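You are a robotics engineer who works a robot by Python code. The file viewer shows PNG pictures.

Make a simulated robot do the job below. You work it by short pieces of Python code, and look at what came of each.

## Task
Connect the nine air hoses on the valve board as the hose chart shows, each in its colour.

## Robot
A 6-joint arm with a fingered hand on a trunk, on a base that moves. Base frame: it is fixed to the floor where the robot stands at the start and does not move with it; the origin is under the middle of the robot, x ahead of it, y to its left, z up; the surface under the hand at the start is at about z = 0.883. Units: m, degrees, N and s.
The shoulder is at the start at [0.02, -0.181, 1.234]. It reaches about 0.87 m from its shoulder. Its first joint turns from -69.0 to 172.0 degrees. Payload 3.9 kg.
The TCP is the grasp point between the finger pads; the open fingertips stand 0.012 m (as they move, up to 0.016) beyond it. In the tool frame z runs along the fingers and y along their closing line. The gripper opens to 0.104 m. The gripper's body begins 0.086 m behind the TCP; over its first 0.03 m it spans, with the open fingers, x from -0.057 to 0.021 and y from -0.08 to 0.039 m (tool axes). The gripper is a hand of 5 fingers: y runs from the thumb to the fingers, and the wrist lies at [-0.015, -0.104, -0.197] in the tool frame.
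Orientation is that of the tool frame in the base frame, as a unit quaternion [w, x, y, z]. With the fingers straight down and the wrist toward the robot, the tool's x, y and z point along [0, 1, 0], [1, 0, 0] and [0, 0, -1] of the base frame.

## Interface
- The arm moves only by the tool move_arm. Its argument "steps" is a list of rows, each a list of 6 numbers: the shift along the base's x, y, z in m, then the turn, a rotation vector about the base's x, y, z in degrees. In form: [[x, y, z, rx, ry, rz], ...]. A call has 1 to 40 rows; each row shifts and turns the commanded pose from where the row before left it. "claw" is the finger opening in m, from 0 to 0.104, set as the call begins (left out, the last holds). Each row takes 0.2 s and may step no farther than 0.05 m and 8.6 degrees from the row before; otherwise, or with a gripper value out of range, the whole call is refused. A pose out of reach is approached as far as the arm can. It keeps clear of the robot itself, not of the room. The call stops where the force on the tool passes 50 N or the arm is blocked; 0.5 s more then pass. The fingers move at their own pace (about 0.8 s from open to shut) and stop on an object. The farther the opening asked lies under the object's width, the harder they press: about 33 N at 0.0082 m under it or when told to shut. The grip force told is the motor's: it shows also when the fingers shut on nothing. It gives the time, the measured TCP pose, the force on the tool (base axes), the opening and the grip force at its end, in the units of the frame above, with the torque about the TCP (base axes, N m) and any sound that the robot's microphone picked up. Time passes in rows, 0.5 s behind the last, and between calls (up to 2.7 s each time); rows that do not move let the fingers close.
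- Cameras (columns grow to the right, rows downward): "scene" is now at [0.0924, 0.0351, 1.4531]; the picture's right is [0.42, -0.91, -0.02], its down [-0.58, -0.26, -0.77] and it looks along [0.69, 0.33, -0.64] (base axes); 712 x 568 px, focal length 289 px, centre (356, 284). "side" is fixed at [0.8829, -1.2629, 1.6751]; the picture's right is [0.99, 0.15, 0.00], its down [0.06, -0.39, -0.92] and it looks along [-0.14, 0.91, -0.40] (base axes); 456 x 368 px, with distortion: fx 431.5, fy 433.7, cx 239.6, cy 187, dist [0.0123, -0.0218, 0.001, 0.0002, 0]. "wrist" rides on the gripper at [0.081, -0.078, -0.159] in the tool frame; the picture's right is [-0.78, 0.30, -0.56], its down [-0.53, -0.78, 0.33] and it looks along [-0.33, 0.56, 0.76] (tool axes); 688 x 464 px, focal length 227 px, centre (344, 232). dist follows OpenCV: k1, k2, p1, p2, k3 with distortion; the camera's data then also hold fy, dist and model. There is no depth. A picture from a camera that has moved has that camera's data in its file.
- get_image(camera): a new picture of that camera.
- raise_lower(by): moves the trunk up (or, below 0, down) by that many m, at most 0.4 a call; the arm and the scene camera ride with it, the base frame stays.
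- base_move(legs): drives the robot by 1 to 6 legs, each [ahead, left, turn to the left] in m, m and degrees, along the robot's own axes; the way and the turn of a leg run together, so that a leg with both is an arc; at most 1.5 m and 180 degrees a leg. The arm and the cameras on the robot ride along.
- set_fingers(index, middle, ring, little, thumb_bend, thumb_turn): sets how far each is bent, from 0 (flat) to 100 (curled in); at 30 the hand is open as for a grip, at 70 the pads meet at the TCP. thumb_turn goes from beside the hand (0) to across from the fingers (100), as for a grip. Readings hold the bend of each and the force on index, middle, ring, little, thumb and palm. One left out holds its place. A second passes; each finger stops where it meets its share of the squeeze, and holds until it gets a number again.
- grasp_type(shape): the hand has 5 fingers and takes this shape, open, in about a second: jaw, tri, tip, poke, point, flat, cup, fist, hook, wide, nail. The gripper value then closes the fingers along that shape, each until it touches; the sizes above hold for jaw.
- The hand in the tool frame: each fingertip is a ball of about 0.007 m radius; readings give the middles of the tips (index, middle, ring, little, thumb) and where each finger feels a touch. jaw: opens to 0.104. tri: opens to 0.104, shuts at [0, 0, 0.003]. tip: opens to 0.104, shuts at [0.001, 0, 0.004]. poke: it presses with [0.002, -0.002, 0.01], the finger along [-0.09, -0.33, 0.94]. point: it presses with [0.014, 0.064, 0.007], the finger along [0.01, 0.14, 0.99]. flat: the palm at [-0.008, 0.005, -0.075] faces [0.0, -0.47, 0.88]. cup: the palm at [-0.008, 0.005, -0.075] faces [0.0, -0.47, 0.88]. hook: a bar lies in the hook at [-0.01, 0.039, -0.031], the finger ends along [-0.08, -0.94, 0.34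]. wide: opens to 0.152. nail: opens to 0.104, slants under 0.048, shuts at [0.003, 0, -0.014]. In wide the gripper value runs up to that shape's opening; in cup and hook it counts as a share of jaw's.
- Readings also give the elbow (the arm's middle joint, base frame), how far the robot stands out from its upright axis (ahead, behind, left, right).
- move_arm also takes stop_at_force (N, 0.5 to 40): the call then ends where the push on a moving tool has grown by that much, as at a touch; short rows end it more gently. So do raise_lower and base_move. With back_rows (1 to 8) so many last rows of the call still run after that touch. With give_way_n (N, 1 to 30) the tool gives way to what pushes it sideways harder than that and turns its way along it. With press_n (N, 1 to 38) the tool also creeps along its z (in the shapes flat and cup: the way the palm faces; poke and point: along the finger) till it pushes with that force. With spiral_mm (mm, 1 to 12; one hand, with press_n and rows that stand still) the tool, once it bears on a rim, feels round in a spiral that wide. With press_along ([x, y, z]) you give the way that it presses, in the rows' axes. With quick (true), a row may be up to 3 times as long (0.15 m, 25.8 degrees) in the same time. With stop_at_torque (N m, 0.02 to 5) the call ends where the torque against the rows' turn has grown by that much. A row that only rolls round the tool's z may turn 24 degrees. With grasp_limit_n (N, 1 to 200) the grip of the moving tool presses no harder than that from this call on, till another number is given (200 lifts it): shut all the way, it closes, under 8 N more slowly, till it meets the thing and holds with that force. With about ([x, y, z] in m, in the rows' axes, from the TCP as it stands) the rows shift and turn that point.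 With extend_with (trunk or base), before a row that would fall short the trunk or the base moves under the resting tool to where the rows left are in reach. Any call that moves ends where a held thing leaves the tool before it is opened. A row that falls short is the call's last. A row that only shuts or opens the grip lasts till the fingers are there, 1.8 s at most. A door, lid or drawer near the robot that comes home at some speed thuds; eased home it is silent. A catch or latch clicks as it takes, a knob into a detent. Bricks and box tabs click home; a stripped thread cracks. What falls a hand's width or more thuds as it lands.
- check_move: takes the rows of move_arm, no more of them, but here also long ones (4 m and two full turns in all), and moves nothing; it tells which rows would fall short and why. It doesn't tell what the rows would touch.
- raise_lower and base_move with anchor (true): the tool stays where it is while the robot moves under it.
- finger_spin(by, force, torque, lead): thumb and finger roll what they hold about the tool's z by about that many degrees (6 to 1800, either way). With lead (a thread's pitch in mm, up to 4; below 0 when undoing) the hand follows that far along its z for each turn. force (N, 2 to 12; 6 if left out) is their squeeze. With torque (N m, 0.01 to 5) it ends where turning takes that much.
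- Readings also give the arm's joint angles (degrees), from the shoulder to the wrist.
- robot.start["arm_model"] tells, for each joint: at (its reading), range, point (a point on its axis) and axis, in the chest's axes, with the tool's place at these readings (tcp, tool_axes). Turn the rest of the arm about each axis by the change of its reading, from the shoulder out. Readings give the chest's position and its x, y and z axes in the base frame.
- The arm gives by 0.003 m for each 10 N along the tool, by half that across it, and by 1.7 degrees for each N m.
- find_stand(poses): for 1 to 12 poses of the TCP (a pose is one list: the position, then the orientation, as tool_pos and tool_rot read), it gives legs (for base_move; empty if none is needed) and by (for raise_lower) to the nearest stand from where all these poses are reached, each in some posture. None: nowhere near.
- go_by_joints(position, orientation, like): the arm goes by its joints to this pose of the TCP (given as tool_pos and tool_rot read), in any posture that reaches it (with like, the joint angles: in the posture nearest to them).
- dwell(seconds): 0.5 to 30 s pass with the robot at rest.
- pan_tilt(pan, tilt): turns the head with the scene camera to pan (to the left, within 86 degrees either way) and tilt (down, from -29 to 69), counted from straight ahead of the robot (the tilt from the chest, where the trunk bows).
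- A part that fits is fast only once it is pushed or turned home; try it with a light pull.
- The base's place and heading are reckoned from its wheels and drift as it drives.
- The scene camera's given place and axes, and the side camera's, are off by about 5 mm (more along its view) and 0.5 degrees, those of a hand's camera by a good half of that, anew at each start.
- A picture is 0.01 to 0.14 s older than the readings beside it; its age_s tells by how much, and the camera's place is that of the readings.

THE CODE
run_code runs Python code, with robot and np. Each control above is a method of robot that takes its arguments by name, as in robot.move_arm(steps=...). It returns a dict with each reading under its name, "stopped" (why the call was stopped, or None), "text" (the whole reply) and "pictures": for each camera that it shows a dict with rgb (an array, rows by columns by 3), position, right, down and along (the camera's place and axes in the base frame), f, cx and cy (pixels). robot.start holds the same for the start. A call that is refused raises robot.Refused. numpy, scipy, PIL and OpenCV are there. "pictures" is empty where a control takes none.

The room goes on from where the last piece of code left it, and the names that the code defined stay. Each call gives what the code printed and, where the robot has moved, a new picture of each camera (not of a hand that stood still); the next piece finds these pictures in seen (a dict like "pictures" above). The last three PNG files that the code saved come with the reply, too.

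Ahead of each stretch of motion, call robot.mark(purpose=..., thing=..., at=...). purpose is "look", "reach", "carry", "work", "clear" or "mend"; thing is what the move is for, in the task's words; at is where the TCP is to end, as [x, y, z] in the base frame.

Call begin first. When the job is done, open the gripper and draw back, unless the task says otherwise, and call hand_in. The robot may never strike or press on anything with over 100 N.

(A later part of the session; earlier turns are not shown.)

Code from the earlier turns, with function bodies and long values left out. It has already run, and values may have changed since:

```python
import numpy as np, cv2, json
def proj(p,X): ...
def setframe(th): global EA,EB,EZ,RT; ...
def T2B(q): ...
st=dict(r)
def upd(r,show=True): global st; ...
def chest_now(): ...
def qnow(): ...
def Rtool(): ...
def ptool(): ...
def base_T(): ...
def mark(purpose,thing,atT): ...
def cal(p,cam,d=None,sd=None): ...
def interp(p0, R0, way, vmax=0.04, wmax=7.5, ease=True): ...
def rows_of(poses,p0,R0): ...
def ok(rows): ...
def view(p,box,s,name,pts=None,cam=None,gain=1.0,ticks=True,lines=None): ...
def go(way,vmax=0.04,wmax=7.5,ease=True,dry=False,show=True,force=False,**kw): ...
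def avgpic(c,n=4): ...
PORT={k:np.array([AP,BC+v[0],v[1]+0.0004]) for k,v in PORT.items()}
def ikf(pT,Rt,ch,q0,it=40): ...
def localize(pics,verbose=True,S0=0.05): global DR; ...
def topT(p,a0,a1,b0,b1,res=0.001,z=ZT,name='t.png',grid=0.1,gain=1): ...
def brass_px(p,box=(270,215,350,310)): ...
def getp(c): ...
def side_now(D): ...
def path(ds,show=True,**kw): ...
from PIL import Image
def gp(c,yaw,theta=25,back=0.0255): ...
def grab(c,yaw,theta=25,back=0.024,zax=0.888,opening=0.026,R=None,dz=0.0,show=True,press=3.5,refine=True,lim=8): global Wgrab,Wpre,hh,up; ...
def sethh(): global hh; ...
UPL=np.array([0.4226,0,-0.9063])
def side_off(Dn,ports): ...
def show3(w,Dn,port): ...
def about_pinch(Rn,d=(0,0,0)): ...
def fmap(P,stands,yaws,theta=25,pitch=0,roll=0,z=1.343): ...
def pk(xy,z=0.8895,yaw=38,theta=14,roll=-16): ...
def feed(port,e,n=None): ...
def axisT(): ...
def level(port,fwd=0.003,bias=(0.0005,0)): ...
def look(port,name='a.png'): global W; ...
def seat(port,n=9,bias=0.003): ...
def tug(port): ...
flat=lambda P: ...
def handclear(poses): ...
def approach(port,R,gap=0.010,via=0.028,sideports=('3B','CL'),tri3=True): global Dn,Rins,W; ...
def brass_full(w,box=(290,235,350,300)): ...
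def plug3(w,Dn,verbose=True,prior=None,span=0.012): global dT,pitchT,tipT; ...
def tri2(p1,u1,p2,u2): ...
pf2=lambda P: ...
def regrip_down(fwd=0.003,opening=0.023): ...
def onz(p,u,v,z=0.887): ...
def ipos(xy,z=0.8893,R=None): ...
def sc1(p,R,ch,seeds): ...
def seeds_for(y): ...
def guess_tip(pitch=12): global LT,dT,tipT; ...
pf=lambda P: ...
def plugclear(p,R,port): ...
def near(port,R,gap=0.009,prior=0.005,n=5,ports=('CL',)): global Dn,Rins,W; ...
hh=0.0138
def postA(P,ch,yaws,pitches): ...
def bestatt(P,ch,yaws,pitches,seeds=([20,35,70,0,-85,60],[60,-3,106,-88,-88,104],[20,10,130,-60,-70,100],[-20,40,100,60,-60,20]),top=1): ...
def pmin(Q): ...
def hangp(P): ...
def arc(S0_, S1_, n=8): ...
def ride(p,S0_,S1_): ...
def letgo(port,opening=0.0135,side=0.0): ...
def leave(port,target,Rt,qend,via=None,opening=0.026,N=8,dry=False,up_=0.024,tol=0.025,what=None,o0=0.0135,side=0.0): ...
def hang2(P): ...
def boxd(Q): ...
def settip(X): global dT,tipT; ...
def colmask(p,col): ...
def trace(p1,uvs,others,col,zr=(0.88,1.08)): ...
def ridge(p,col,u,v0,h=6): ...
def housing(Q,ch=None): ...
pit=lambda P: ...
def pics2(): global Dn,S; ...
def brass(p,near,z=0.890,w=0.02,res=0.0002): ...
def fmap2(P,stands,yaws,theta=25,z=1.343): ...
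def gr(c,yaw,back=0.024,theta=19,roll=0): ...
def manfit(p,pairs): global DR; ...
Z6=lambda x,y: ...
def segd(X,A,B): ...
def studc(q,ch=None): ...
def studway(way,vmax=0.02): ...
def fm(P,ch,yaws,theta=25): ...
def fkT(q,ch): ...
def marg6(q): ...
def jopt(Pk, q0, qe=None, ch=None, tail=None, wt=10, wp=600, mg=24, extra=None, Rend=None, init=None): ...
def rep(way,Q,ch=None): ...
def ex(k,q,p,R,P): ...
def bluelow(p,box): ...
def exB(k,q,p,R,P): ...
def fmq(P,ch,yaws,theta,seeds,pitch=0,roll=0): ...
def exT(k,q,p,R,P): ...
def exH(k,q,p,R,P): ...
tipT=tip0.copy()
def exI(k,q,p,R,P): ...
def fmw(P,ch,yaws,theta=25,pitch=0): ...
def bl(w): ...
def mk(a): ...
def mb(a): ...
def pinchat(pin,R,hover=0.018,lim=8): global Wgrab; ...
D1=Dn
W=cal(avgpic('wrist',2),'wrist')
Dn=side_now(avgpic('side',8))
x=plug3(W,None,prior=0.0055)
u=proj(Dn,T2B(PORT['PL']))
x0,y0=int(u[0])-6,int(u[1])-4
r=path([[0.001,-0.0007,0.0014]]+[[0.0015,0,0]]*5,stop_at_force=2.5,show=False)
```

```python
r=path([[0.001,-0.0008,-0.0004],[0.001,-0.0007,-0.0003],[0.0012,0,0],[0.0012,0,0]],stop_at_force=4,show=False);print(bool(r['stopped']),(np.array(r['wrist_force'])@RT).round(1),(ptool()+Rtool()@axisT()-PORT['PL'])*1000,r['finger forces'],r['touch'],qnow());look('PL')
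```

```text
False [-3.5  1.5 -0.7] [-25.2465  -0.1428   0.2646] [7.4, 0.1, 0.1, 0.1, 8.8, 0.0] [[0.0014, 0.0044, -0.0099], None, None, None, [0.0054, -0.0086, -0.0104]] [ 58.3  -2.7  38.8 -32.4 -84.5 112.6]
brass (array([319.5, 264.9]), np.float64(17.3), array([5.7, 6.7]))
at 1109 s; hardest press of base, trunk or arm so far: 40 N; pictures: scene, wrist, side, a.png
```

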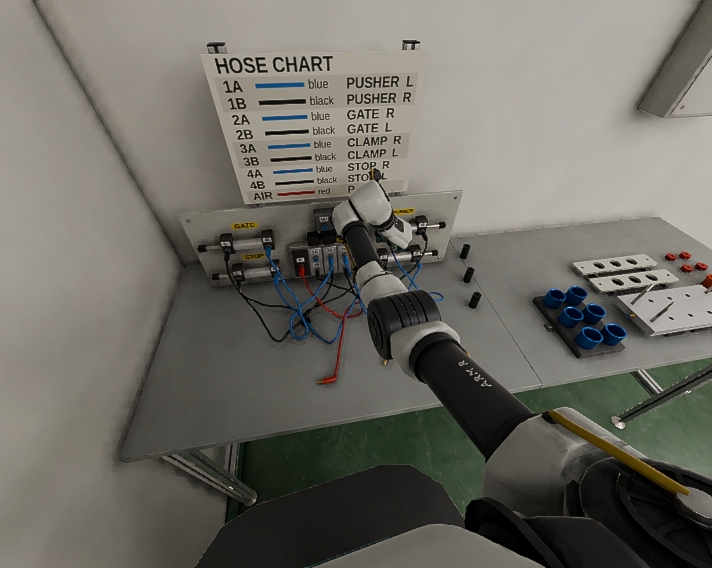

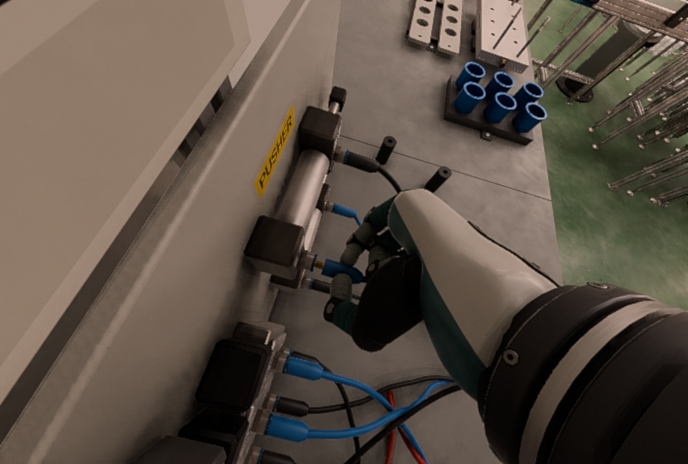

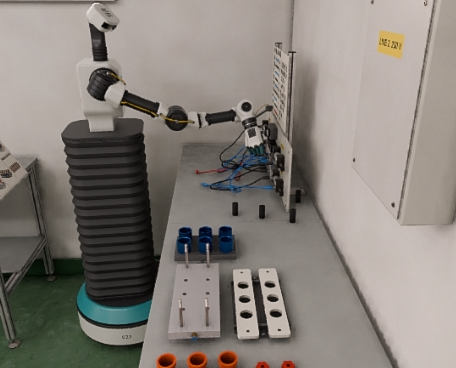

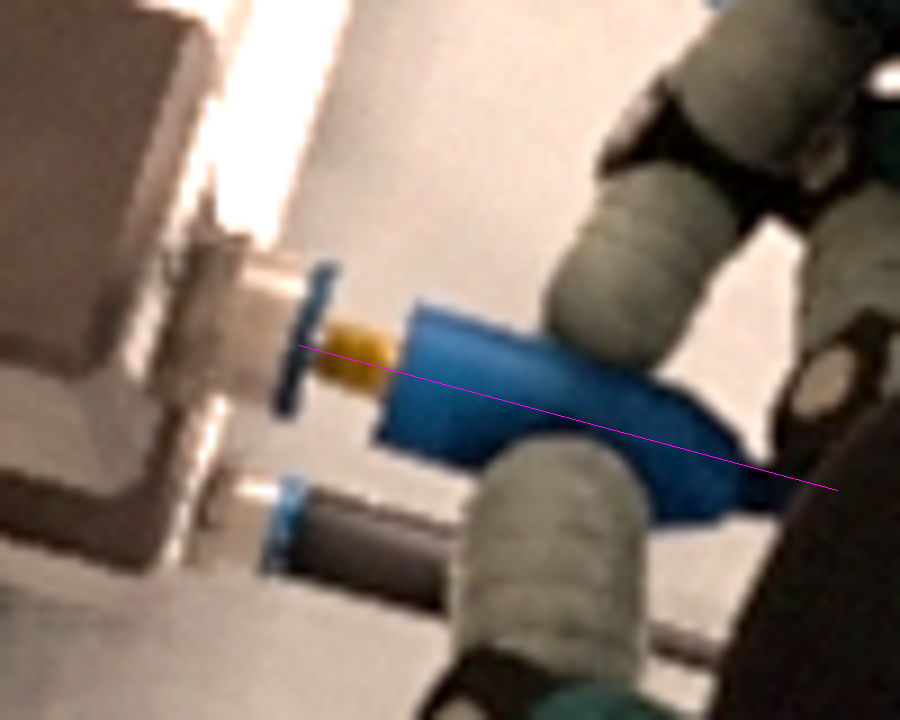

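```python
print(ok([list(map(float,np.r_[RT@[0.002,0,0],0,0,0]))]*9))
okk=seat('PL',n=9,bias=0.002);print(okk)
if okk:
    F=np.array(st['wrist_force'])@RT;d=np.array([-(max(-F[0],0)*0.00055+0.0045),F[1]*0.0005,F[2]*0.0004])
    mark('work','light pull on the hose at PUSHER L',ptool()+[-0.003,0,0])
    r=path([d/3]*3+[[0,0,0]]*2,show=False);print('pull',(np.array(r['mean force'])@RT).round(1),d);look('PL','b.png')
```

```text
True
grip [18.9, 0.1, 0.0, 0.0, 20.3, 0.1] [[0.0033, 0.0046, -0.0088], None, None, None, [0.0067, -0.0091, -0.0076]] [-4.5  3.6 -0.4]
t 1111.8 stop None T [0.832  0.3656 1.0377] F [-17.52    -0.5388   0.6   ] M [-0.0216 -0.1598  0.01  ] gap 0.0051 gf 22.2 ff [22.5, 0.0, 0.0, 0.0, 20.7, 0.1] q [64.2, -2.5, 0.0, 26.7, -32.6, -79.7, 115.9]
{'touch': [[-0.0007, 0.0052, -0.0092], None, None, None, [0.0014, -0.0071, -0.0088]], "joints allow a turn about the tool's z of": [0.0, -160.0], 'heard': 'snap', 'hardest press of base, trunk or arm so far': '40 N', 'stops so far': 1}
brass (array([347.8, 244.1]), np.float64(18.4), array([0.4, 0.9]))
True
pull [ 6.1 -1.9 -1.9] [-0.0141 -0.0003  0.0002]
brass None
at 1113 s; hardest press of base, trunk or arm so far: 40 N; pictures: scene, wrist, side, a.png, b.png
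```

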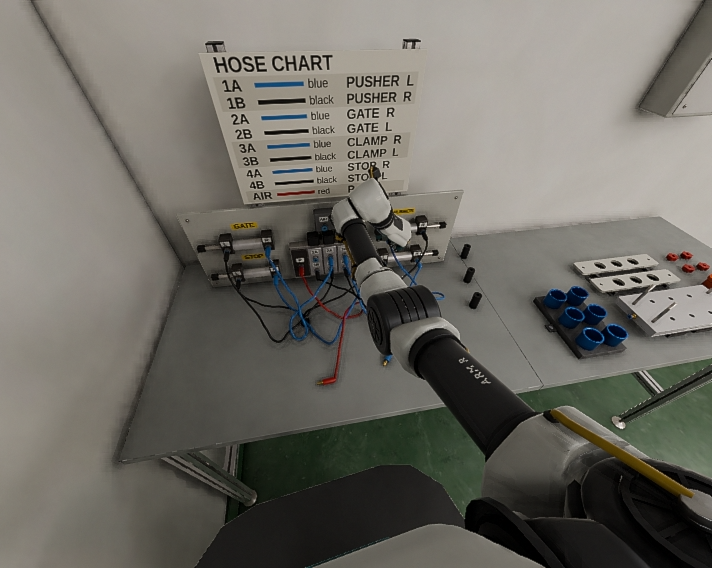

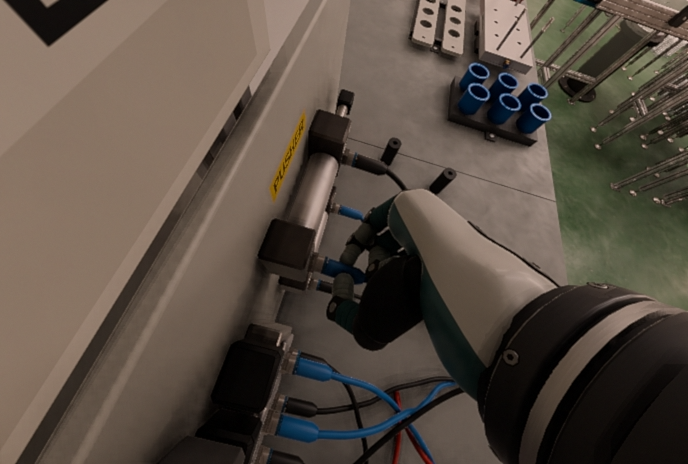

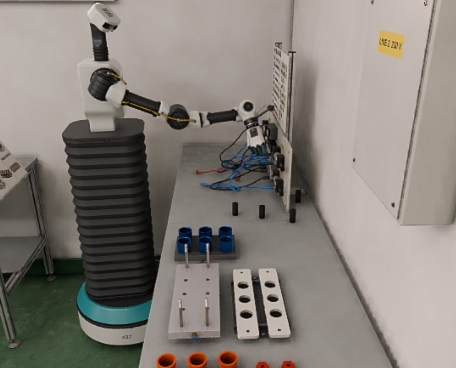

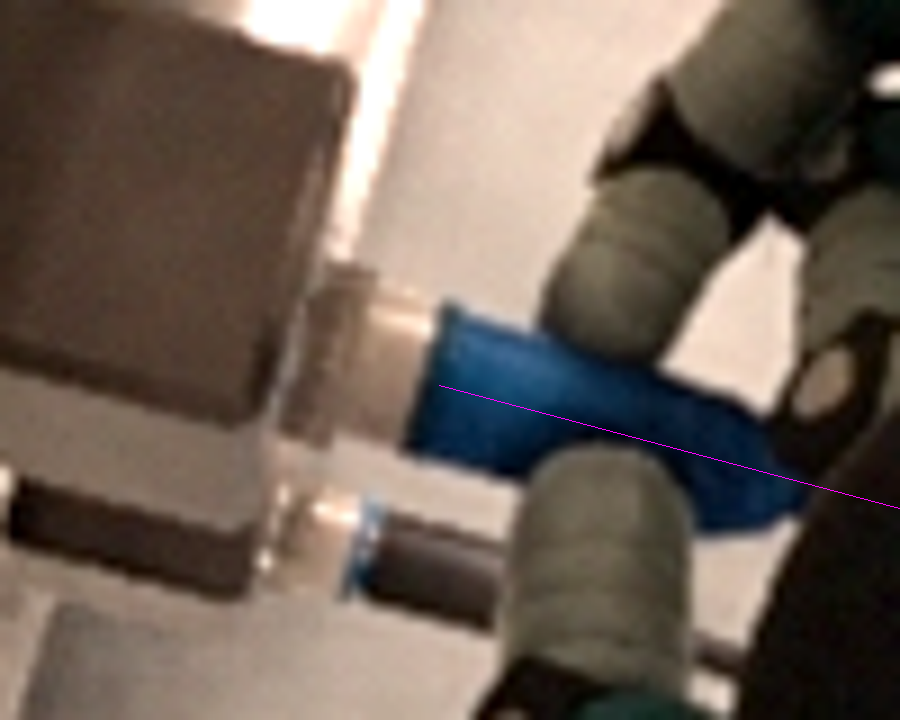

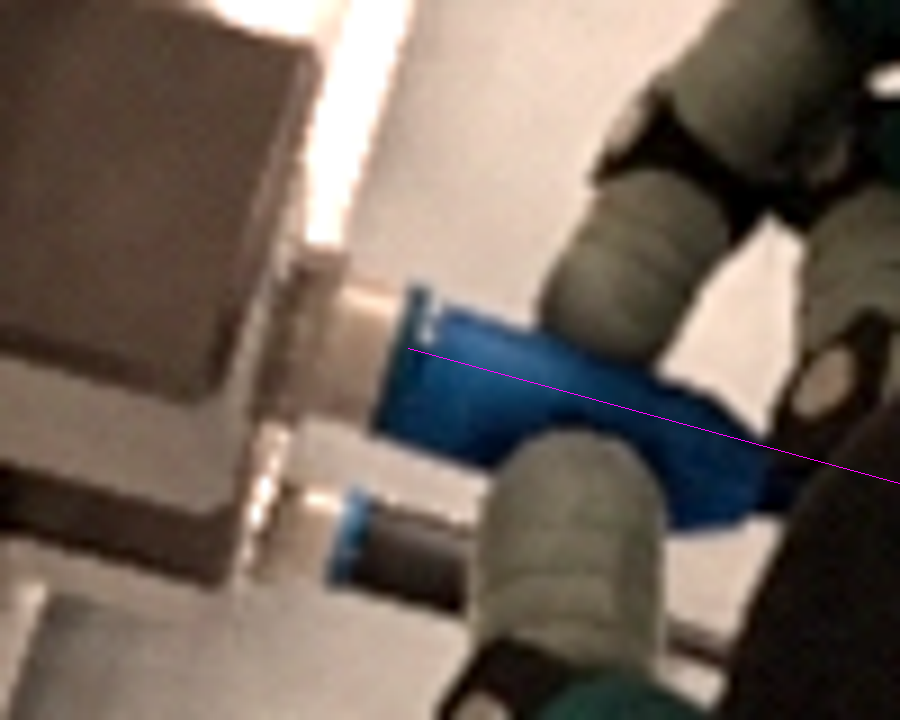

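```python
S=getp('scene');c=brass(S,(0.53,0.452),z=0.887)[0];print(c);ch=chest_now()
print(fmq([0.55,0.436,0.874],ch,(120,135,150),25,[[-10,40,110,70,-65,-10]]))
pG,RG=gp(c,137,back=0.027);pHv=pG+[0,0,0.035]
s,qH=sc1(pHv,RG,ch,[[-10,40,110,70,-65,-10]]);print(s,qH)
pA=ptool();RA=Rtool();p2=pA+[-0.012,0,0]+RA@UPL*0.024;q2_,e_,_=ikf(p2,RA,ch,qnow())
Pk=np.array([(0.765,0.375,1.10),(0.70,0.39,1.11),(0.635,0.41,1.075),(0.585,0.425,1.01),(0.56,0.432,0.955),pHv])
way,Q=jopt(Pk,q2_,qH,extra=exI,wp=250,Rend=RG,mg=20);way=[fkT(q,ch)[:2] for q in Q];way[-1]=(pHv,RG);rep(way,Q)
wayL=[(p2,RA,0.02)]+way;print(go(wayL,dry=True))
```

```text
[0.5355 0.4364]
[(39, [3, 20, 103, 53, -75, -12]), (29, [10, 20, 95, 60, -85, -26]), (18, [17, 17, 86, 61, -96, -40])]
26.106346627240086 [ 11.1822  23.8601  98.1221  64.3752 -88.8937 -23.679 ]
[0.769 0.374 1.098] axis yaw,pitch [16.  3.] z [ 0.4   0.34 -0.85] [ 44.   0.  81. -19. -95.  85.] m 20 body 0.107 stud 0.65 hand a 0.779
[0.702 0.39  1.109] axis yaw,pitch [43.  6.] z [ 0.31  0.42 -0.85] [ 30.   4. 107.  -5. -96.  61.] m 19 body 0.075 stud 0.63 hand a 0.734
[0.637 0.41  1.074] axis yaw,pitch [72. -1.] z [ 0.12  0.38 -0.92] [ 19.  10. 120.  12. -96.  38.] m 19 body 0.074 stud 0.61 hand a 0.692
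[0.586 0.425 1.01 ] axis yaw,pitch [99. -7.] z [-0.12  0.29 -0.95] [ 12.  15. 120.  30. -95.  17.] m 20 body 0.099 stud 0.59 hand a 0.652
[0.561 0.432 0.955] axis yaw,pitch [122.  -5.] z [-0.26  0.24 -0.93] [ 10.  19. 111.  47. -93.  -4.] m 22 body 0.124 stud 0.57 hand a 0.643
[0.553 0.421 0.91 ] axis yaw,pitch [137.   0.] z [-0.31  0.29 -0.91] [ 11.  24.  98.  64. -89. -24.] m 26 body 0.149 stud 0.54 hand a 0.646
rows 23 err 0.0 qmin [ 10.  -3.  36. -32. -96. -24.] qmax [ 60.  24. 121.  64. -84. 113.] qend [ 11.  24.  98.  64. -89. -24.] step 13.0 elbow minz 1.035 wrist max a,b 0.744 0.445
    hand a<=0.835 (end 0.646) z>=0.920 b<=0.458 | cam a<=0.860
True
at 1113 s; hardest press of base, trunk or arm so far: 40 N; pictures: scene, wrist, side
```

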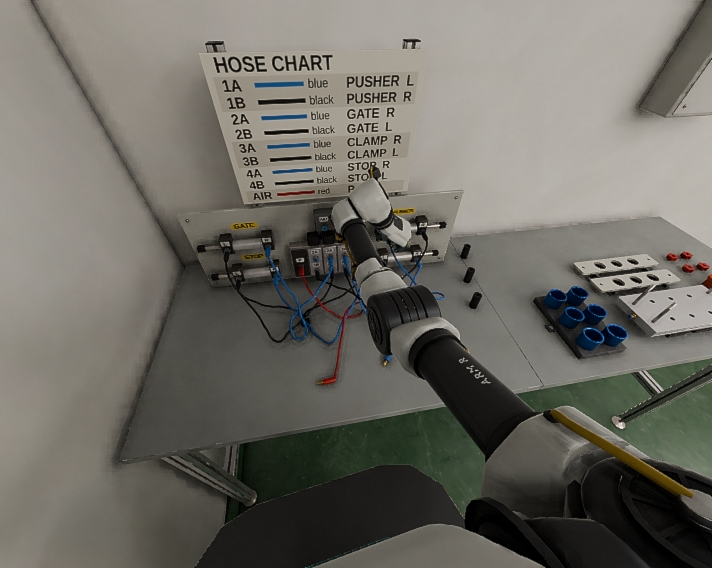

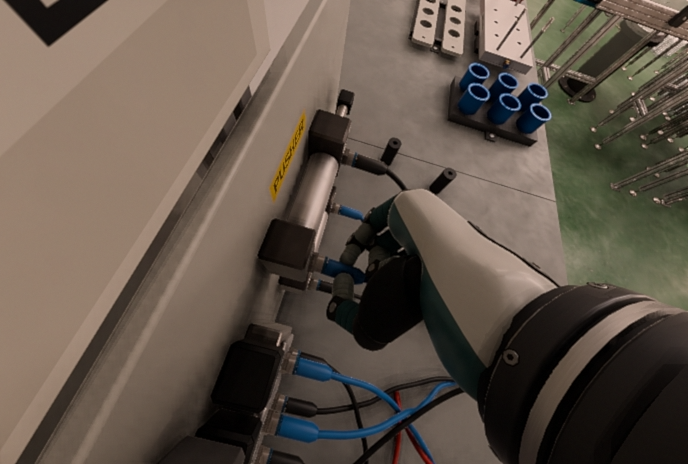

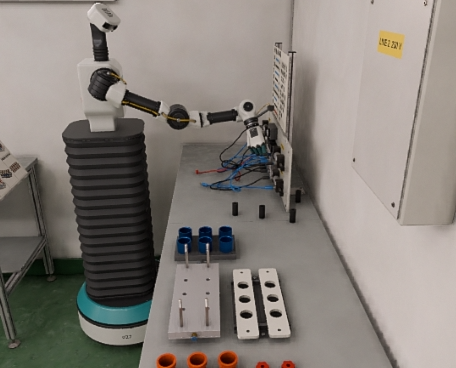

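```python
mark('clear','hose plug at PUSHER L',way[0][0])
r=path([[0.002,0,0.0003],[0.001,0,0]],claw=0.016,show=False);print('open',r['finger_gap'],r['finger forces'],(np.array(r['wrist_force'])@RT).round(1))
poses=interp(ptool(),Rtool(),wayL[:-1],vmax=0.04,wmax=8);rows=rows_of(poses,ptool(),Rtool())
r=upd(robot.move_arm(steps=rows[:3]),False);print(r['stopped'],r['finger forces'])
mark('reach','last blue hose: plug for 1A',pG)
r=upd(robot.move_arm(steps=rows[3:],claw=0.024,grasp_limit_n=8))
W=cal(avgpic('wrist',2),'wrist');S=getp('scene');Dn=side_now(avgpic('side',3))
topT(W,0.48,0.68,0.32,0.52,0.00022,z=0.887,name='a.png',grid=0.02,gain=2);print(brass(W,c,z=0.887))
view(Dn,(190,160,260,205),14,'b.png',gain=1.3);
```

```text
open 0.0164 [0.0, 0.0, 0.0, 0.0, 0.0, 0.1] [-0.1 -0.2 -0.2]
None [0.0, 0.0, 0.1, 0.1, 0.0, 0.1]
t 1120.4 stop None T [0.5626 0.432  0.9532] F [ 0.0967 -0.0256 -0.4   ] M [0.0026 0.0097 0.    ] gap 0.0226 gf 0.1 ff [0.0, 0.1, 0.0, 0.1, 0.0, 0.0] q [10.9, 18.6, 0.0, 110.5, 46.8, -93.2, -3.5]
{"joints allow a turn about the tool's z of": [70.0, -60.0], 'hardest press of base, trunk or arm so far': '40 N', 'stops so far': 1}
(array([0.5322, 0.4359]), np.float64(145.9271648636781), array([0.0072, 0.0127]))
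at 1120 s; hardest press of base, trunk or arm so far: 40 N; pictures: scene, wrist, side, a.png, b.png
```

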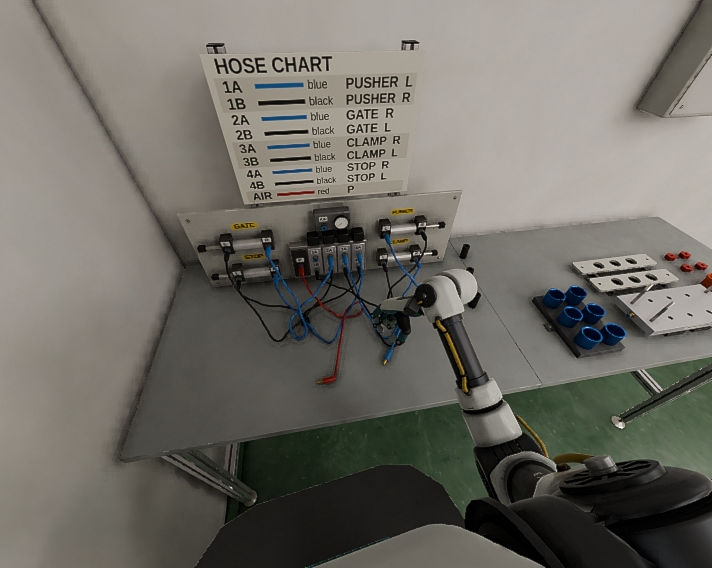

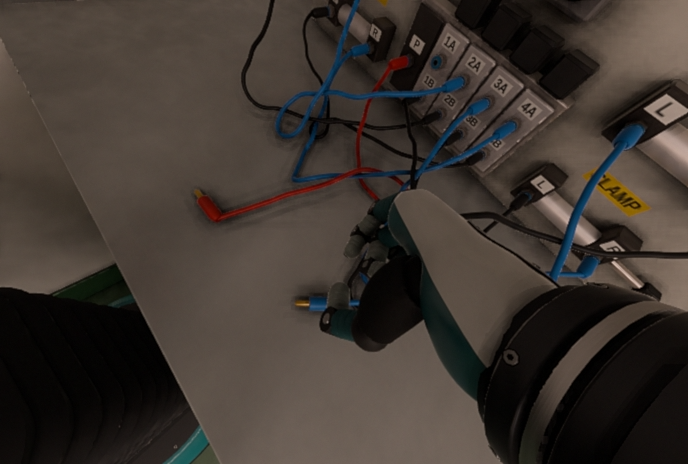

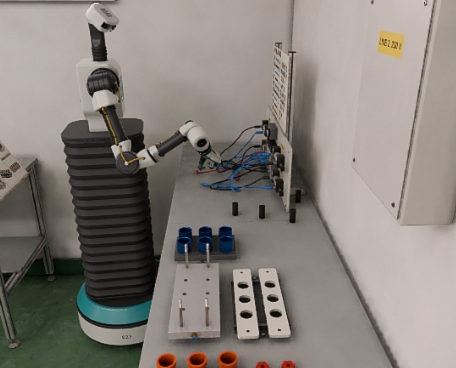

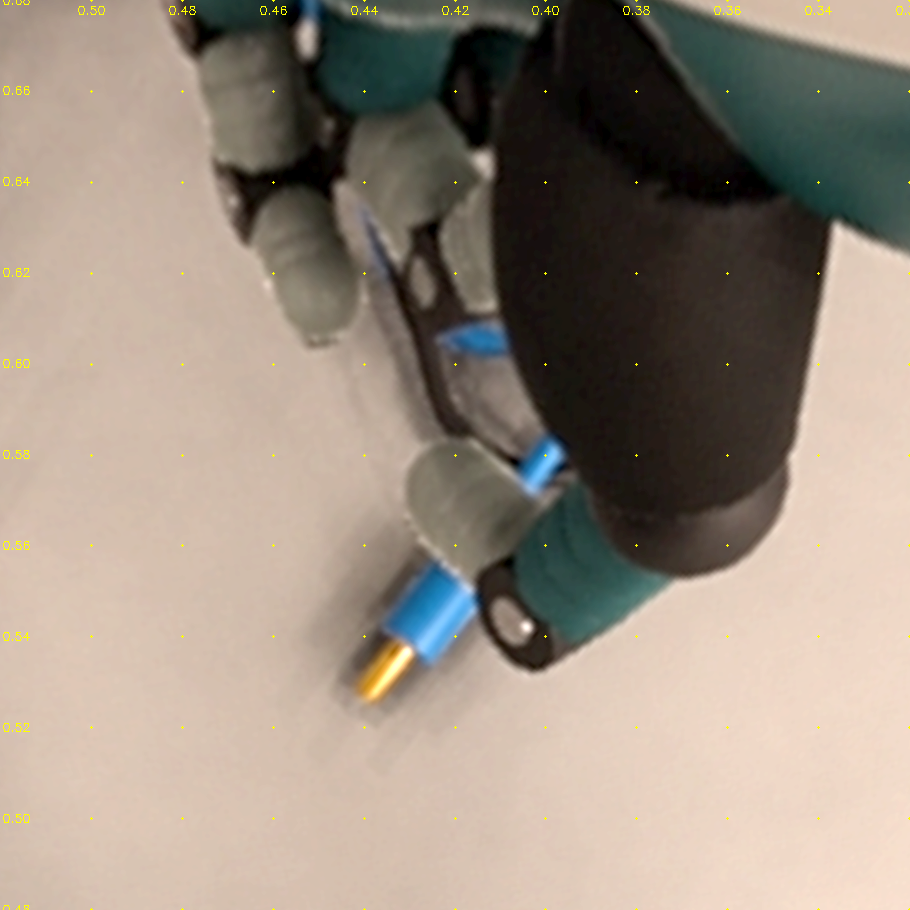

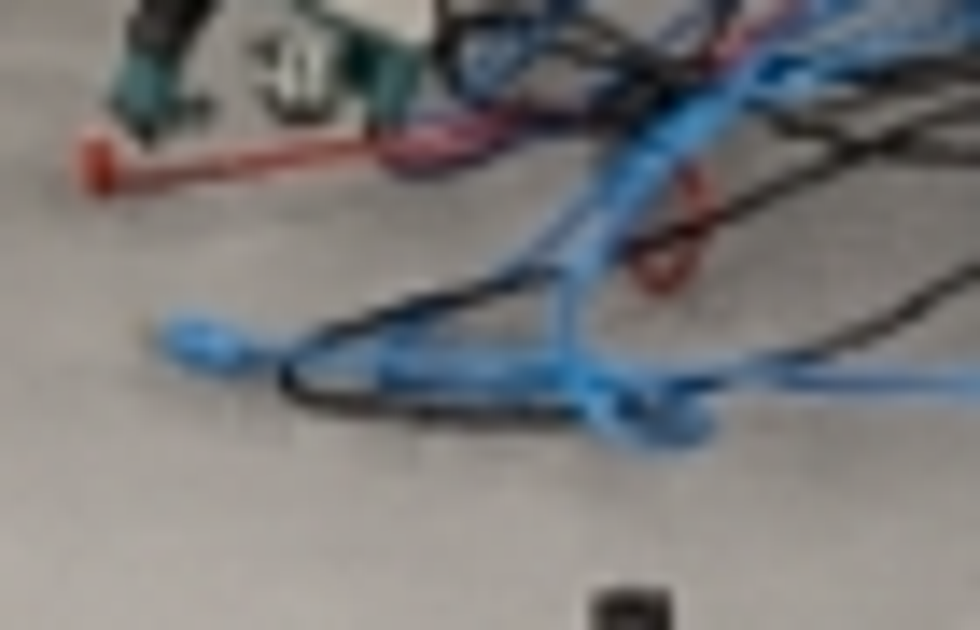

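```python
import inspect
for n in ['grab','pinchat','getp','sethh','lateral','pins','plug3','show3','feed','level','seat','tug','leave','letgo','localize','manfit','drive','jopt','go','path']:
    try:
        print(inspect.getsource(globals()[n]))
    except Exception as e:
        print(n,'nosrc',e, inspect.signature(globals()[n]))
```

```text
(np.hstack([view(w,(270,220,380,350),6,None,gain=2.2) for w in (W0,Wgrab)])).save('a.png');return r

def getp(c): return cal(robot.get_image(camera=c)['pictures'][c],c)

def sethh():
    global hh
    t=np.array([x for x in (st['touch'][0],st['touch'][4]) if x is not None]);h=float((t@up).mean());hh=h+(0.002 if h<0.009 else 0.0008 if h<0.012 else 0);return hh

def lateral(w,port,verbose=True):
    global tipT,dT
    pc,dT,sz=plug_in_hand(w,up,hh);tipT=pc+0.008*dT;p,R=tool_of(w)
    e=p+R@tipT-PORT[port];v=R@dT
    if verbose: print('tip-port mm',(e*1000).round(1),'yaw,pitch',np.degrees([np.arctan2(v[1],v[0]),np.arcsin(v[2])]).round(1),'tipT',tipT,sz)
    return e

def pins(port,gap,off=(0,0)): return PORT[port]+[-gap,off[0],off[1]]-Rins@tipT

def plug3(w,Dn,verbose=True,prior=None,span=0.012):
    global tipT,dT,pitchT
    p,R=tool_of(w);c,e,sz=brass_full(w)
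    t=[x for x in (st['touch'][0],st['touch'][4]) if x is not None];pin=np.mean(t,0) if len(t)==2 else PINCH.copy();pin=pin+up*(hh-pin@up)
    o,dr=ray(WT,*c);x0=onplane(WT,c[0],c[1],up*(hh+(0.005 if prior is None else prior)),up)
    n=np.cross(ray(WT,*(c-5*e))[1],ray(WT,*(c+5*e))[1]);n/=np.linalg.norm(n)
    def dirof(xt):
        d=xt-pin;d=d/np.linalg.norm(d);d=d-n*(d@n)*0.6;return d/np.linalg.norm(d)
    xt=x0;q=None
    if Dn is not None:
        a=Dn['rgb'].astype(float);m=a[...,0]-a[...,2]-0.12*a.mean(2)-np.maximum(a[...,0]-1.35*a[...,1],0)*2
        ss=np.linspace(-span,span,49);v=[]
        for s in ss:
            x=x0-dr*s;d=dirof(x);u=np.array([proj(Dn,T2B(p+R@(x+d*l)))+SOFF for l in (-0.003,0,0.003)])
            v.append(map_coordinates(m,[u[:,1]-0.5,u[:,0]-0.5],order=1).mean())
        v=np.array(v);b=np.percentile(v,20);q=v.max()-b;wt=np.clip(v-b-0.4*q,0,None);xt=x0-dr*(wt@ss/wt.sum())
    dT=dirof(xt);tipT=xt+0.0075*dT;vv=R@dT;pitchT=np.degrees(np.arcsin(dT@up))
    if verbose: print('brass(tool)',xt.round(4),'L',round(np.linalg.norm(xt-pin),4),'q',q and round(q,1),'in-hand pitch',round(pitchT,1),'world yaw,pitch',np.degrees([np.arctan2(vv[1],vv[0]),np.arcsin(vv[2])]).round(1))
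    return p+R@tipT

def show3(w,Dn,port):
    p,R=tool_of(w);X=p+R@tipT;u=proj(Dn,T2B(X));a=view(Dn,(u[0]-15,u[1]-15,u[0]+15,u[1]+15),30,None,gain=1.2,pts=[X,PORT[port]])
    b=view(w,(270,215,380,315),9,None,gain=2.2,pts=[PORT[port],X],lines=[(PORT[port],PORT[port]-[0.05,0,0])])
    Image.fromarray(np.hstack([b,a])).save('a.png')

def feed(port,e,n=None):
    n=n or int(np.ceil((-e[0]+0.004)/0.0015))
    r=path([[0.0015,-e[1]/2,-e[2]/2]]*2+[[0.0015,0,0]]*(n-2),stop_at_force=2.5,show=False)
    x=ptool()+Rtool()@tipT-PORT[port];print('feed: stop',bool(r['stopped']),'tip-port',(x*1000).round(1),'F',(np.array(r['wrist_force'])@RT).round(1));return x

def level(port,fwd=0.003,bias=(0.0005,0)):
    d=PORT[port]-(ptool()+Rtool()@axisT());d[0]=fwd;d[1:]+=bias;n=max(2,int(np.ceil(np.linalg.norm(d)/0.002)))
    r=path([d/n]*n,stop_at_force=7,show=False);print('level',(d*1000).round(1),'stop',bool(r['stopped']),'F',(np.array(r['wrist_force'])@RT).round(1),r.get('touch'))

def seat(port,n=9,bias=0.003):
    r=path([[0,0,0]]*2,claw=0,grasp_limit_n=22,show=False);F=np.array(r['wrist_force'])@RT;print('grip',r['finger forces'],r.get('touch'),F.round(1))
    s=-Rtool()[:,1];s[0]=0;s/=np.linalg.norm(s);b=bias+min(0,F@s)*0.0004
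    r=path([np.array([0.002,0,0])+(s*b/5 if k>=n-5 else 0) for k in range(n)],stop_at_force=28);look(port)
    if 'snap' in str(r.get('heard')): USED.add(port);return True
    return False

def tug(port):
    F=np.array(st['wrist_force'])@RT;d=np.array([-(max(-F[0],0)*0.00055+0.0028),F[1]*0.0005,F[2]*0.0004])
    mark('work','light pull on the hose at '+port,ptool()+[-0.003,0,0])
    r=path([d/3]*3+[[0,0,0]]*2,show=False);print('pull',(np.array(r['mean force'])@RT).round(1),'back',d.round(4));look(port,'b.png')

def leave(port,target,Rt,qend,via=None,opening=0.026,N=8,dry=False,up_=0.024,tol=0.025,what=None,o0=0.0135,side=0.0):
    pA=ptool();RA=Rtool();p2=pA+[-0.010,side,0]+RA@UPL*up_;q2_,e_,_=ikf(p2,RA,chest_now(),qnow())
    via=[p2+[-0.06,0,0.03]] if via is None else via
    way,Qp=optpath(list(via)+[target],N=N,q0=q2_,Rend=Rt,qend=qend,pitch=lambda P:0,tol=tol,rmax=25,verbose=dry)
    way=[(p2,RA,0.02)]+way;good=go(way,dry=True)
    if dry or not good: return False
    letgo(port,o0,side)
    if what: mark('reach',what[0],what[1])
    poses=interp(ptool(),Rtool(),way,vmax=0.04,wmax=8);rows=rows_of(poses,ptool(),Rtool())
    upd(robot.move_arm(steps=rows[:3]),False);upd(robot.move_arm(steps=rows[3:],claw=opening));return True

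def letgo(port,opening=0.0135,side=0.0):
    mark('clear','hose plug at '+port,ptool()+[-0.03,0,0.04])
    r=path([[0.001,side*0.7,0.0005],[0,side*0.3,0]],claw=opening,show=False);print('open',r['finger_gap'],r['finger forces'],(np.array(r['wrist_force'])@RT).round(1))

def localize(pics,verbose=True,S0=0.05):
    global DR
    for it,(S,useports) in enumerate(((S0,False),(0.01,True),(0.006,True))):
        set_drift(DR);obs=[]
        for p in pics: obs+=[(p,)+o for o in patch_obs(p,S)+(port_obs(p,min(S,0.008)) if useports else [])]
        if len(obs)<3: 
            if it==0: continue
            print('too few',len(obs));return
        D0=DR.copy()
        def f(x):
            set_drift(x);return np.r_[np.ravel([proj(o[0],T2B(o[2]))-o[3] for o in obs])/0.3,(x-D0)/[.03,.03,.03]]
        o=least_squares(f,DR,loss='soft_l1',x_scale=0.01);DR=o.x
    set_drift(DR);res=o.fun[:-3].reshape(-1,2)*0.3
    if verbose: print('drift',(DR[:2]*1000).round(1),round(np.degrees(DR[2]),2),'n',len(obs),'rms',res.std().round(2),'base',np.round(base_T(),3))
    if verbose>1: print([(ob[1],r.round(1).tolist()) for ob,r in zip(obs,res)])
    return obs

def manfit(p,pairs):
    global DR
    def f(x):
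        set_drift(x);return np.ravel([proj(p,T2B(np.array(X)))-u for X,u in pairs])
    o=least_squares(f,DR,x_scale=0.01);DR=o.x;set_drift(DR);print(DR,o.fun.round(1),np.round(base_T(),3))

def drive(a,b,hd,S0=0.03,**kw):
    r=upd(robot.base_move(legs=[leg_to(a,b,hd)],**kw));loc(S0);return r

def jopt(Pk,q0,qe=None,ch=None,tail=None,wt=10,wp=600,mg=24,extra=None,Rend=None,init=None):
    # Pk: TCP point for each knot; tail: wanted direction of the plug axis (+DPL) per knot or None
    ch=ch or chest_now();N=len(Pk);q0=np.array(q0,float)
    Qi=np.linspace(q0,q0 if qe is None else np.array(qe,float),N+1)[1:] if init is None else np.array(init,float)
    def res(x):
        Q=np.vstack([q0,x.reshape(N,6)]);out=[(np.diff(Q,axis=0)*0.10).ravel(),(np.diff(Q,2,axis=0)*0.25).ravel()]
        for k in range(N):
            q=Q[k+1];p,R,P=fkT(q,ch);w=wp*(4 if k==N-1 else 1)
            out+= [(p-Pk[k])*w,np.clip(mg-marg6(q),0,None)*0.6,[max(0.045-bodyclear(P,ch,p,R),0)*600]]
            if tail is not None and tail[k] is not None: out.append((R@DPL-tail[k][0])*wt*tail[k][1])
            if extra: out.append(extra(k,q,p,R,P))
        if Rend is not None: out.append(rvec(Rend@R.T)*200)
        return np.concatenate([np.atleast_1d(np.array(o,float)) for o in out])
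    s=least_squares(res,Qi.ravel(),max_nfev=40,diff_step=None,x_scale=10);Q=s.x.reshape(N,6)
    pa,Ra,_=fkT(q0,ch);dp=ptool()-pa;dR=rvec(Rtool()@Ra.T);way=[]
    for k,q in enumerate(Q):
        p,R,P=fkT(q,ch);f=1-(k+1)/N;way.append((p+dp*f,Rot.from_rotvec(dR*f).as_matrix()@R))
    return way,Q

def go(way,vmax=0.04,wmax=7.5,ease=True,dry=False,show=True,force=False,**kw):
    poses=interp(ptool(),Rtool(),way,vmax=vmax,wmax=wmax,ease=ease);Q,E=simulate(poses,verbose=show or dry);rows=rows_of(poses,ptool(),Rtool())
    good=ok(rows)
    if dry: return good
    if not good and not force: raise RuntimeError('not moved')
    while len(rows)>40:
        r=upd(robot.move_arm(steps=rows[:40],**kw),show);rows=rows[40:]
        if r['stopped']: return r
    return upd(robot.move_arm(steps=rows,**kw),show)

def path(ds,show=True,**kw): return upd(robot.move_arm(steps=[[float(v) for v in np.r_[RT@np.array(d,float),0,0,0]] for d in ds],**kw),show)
at 1120 s; hardest press of base, trunk or arm so far: 40 N; pictures: none, as the robot has not moved
```

```python
S=getp('scene');W=getp('wrist');Dn=side_now()
Image.fromarray(S['rgb']).resize((1424,1136),Image.LANCZOS).save('a.png')
Image.fromarray(np.clip(W['rgb']*1.5,0,255).astype(np.uint8)).resize((1376,928),Image.LANCZOS).save('b.png')
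print(ptool(),qnow(),base_T(),st['finger_gap'])
```

```text
Traceback (most recent call last):
  File "code461", line 1, in <module>
    S=getp('scene');W=getp('wrist');Dn=side_now()
                                       ~~~~~~~~^^
TypeError: side_now() missing 1 required positional argument: 'D'
at 1120 s; hardest press of base, trunk or arm so far: 40 N; pictures: none, as the robot has not moved
```

```python
S=getp('scene');W=getp('wrist')
Image.fromarray(S['rgb']).resize((1424,1136),Image.LANCZOS).save('a.png')
Image.fromarray(np.clip(W['rgb']*1.5,0,255).astype(np.uint8)).resize((1376,928),Image.LANCZOS).save('b.png')
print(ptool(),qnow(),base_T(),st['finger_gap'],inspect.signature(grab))
```

```text
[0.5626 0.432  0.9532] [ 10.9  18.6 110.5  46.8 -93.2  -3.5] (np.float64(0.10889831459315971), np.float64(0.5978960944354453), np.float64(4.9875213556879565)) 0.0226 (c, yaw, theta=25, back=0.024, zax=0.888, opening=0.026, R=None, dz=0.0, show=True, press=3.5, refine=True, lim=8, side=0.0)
at 1120 s; hardest press of base, trunk or arm so far: 40 N; pictures: a.png, b.png
```

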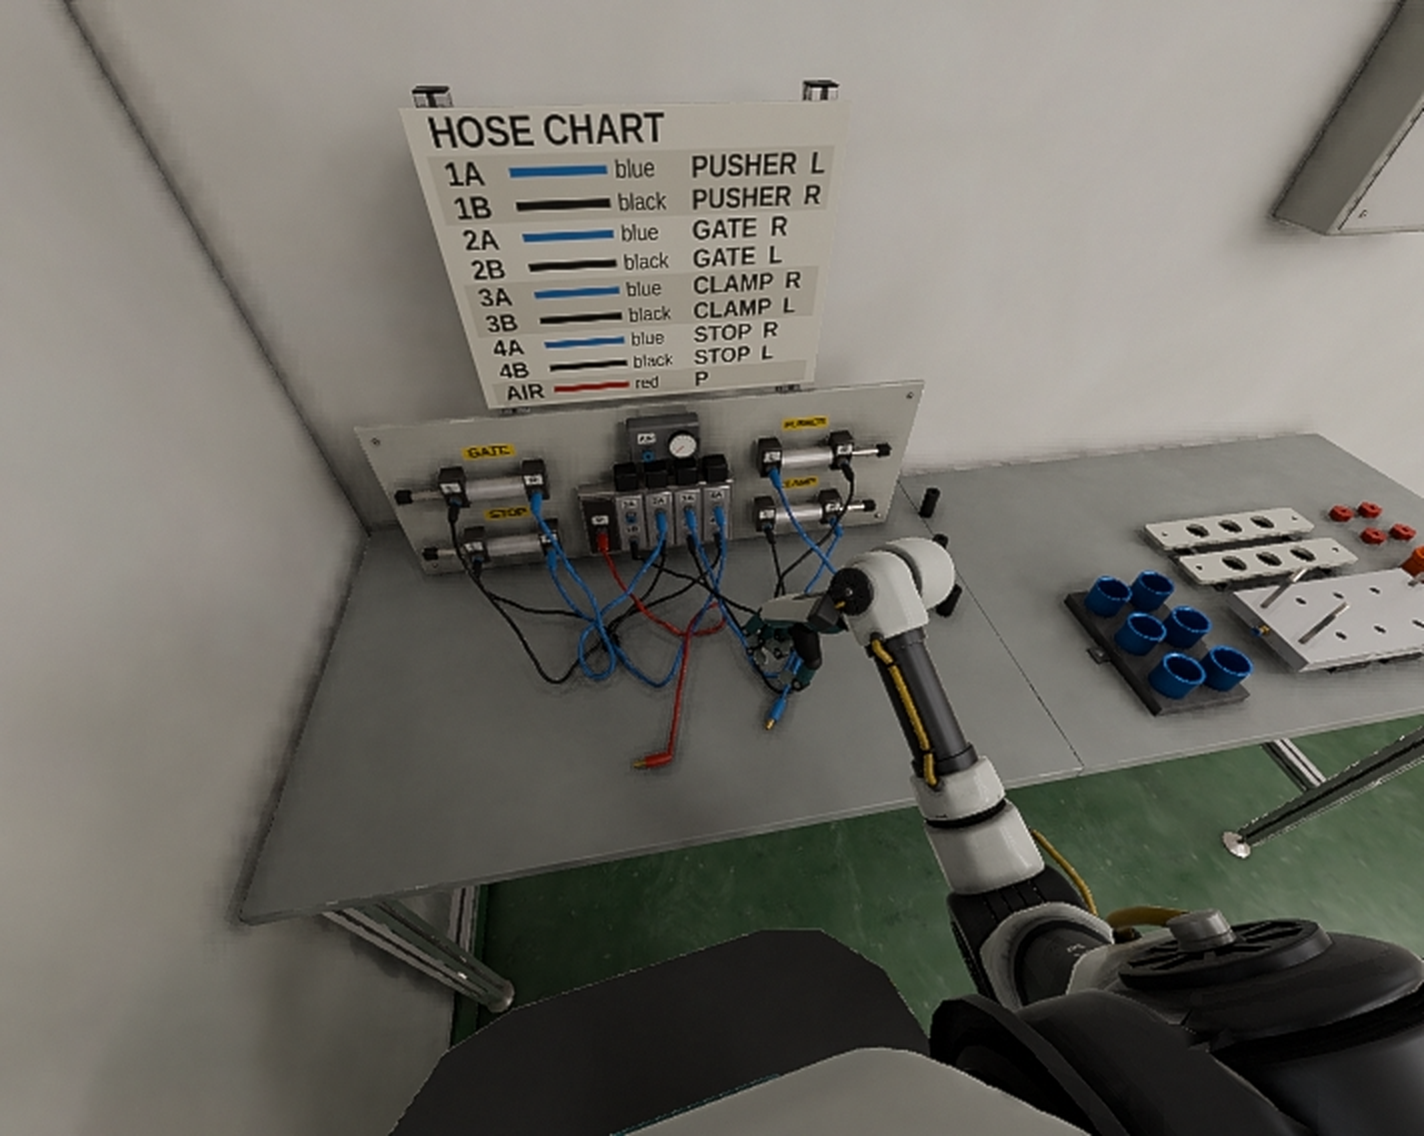

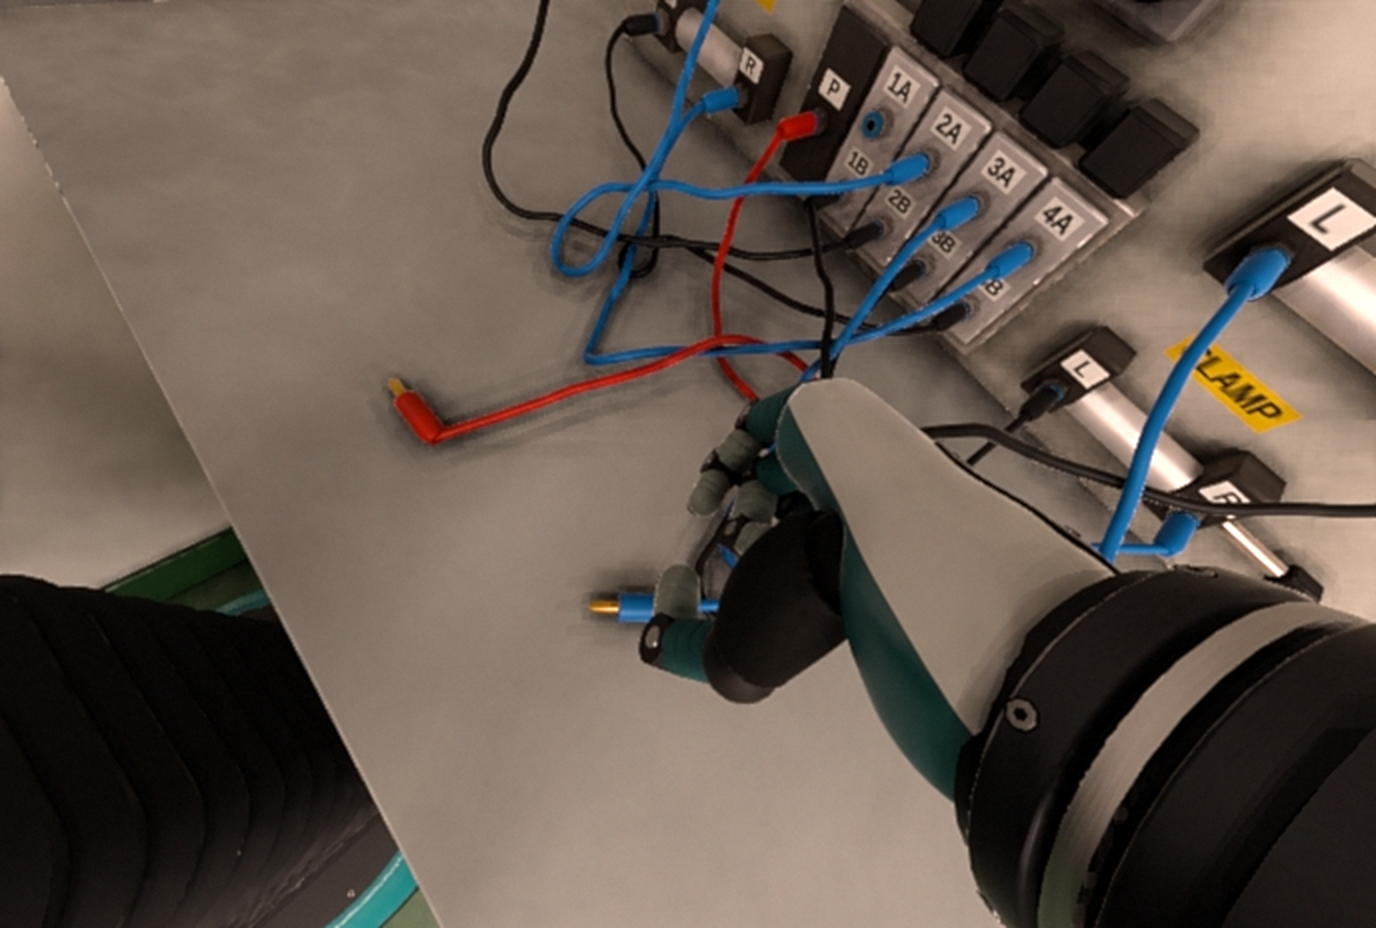

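```python
localize([S,W],S0=0.008)
print(brass(S,(0.532,0.436),z=0.887),brass(W,(0.532,0.436),z=0.887))
a=topT(S,0.48,0.66,0.34,0.52,0.0002,z=0.887,name=None,grid=0.02,gain=1.4);b=topT(W,0.48,0.66,0.34,0.52,0.0002,z=0.887,name=None,grid=0.02,gain=1.8)
Image.fromarray(np.hstack([a,b])).save('a.png')
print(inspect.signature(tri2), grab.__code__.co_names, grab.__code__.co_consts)
```

```text
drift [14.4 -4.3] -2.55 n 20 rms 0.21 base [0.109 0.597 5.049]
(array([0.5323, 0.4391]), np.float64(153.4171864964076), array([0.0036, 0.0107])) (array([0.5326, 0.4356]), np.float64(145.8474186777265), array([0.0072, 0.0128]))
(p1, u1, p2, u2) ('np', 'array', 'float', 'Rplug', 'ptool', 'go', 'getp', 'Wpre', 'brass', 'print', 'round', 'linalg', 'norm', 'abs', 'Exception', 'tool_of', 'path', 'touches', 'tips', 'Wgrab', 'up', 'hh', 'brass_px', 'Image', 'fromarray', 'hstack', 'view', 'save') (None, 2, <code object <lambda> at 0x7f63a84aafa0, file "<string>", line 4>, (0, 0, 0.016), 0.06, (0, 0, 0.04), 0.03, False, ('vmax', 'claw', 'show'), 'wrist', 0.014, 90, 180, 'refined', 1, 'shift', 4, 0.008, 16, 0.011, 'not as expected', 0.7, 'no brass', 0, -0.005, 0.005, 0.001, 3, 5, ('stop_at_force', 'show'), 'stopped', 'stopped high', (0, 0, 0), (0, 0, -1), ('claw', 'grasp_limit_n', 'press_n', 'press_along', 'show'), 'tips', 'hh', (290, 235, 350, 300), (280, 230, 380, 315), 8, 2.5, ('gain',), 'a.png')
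at 1120 s; hardest press of base, trunk or arm so far: 40 N; pictures: a.png
```

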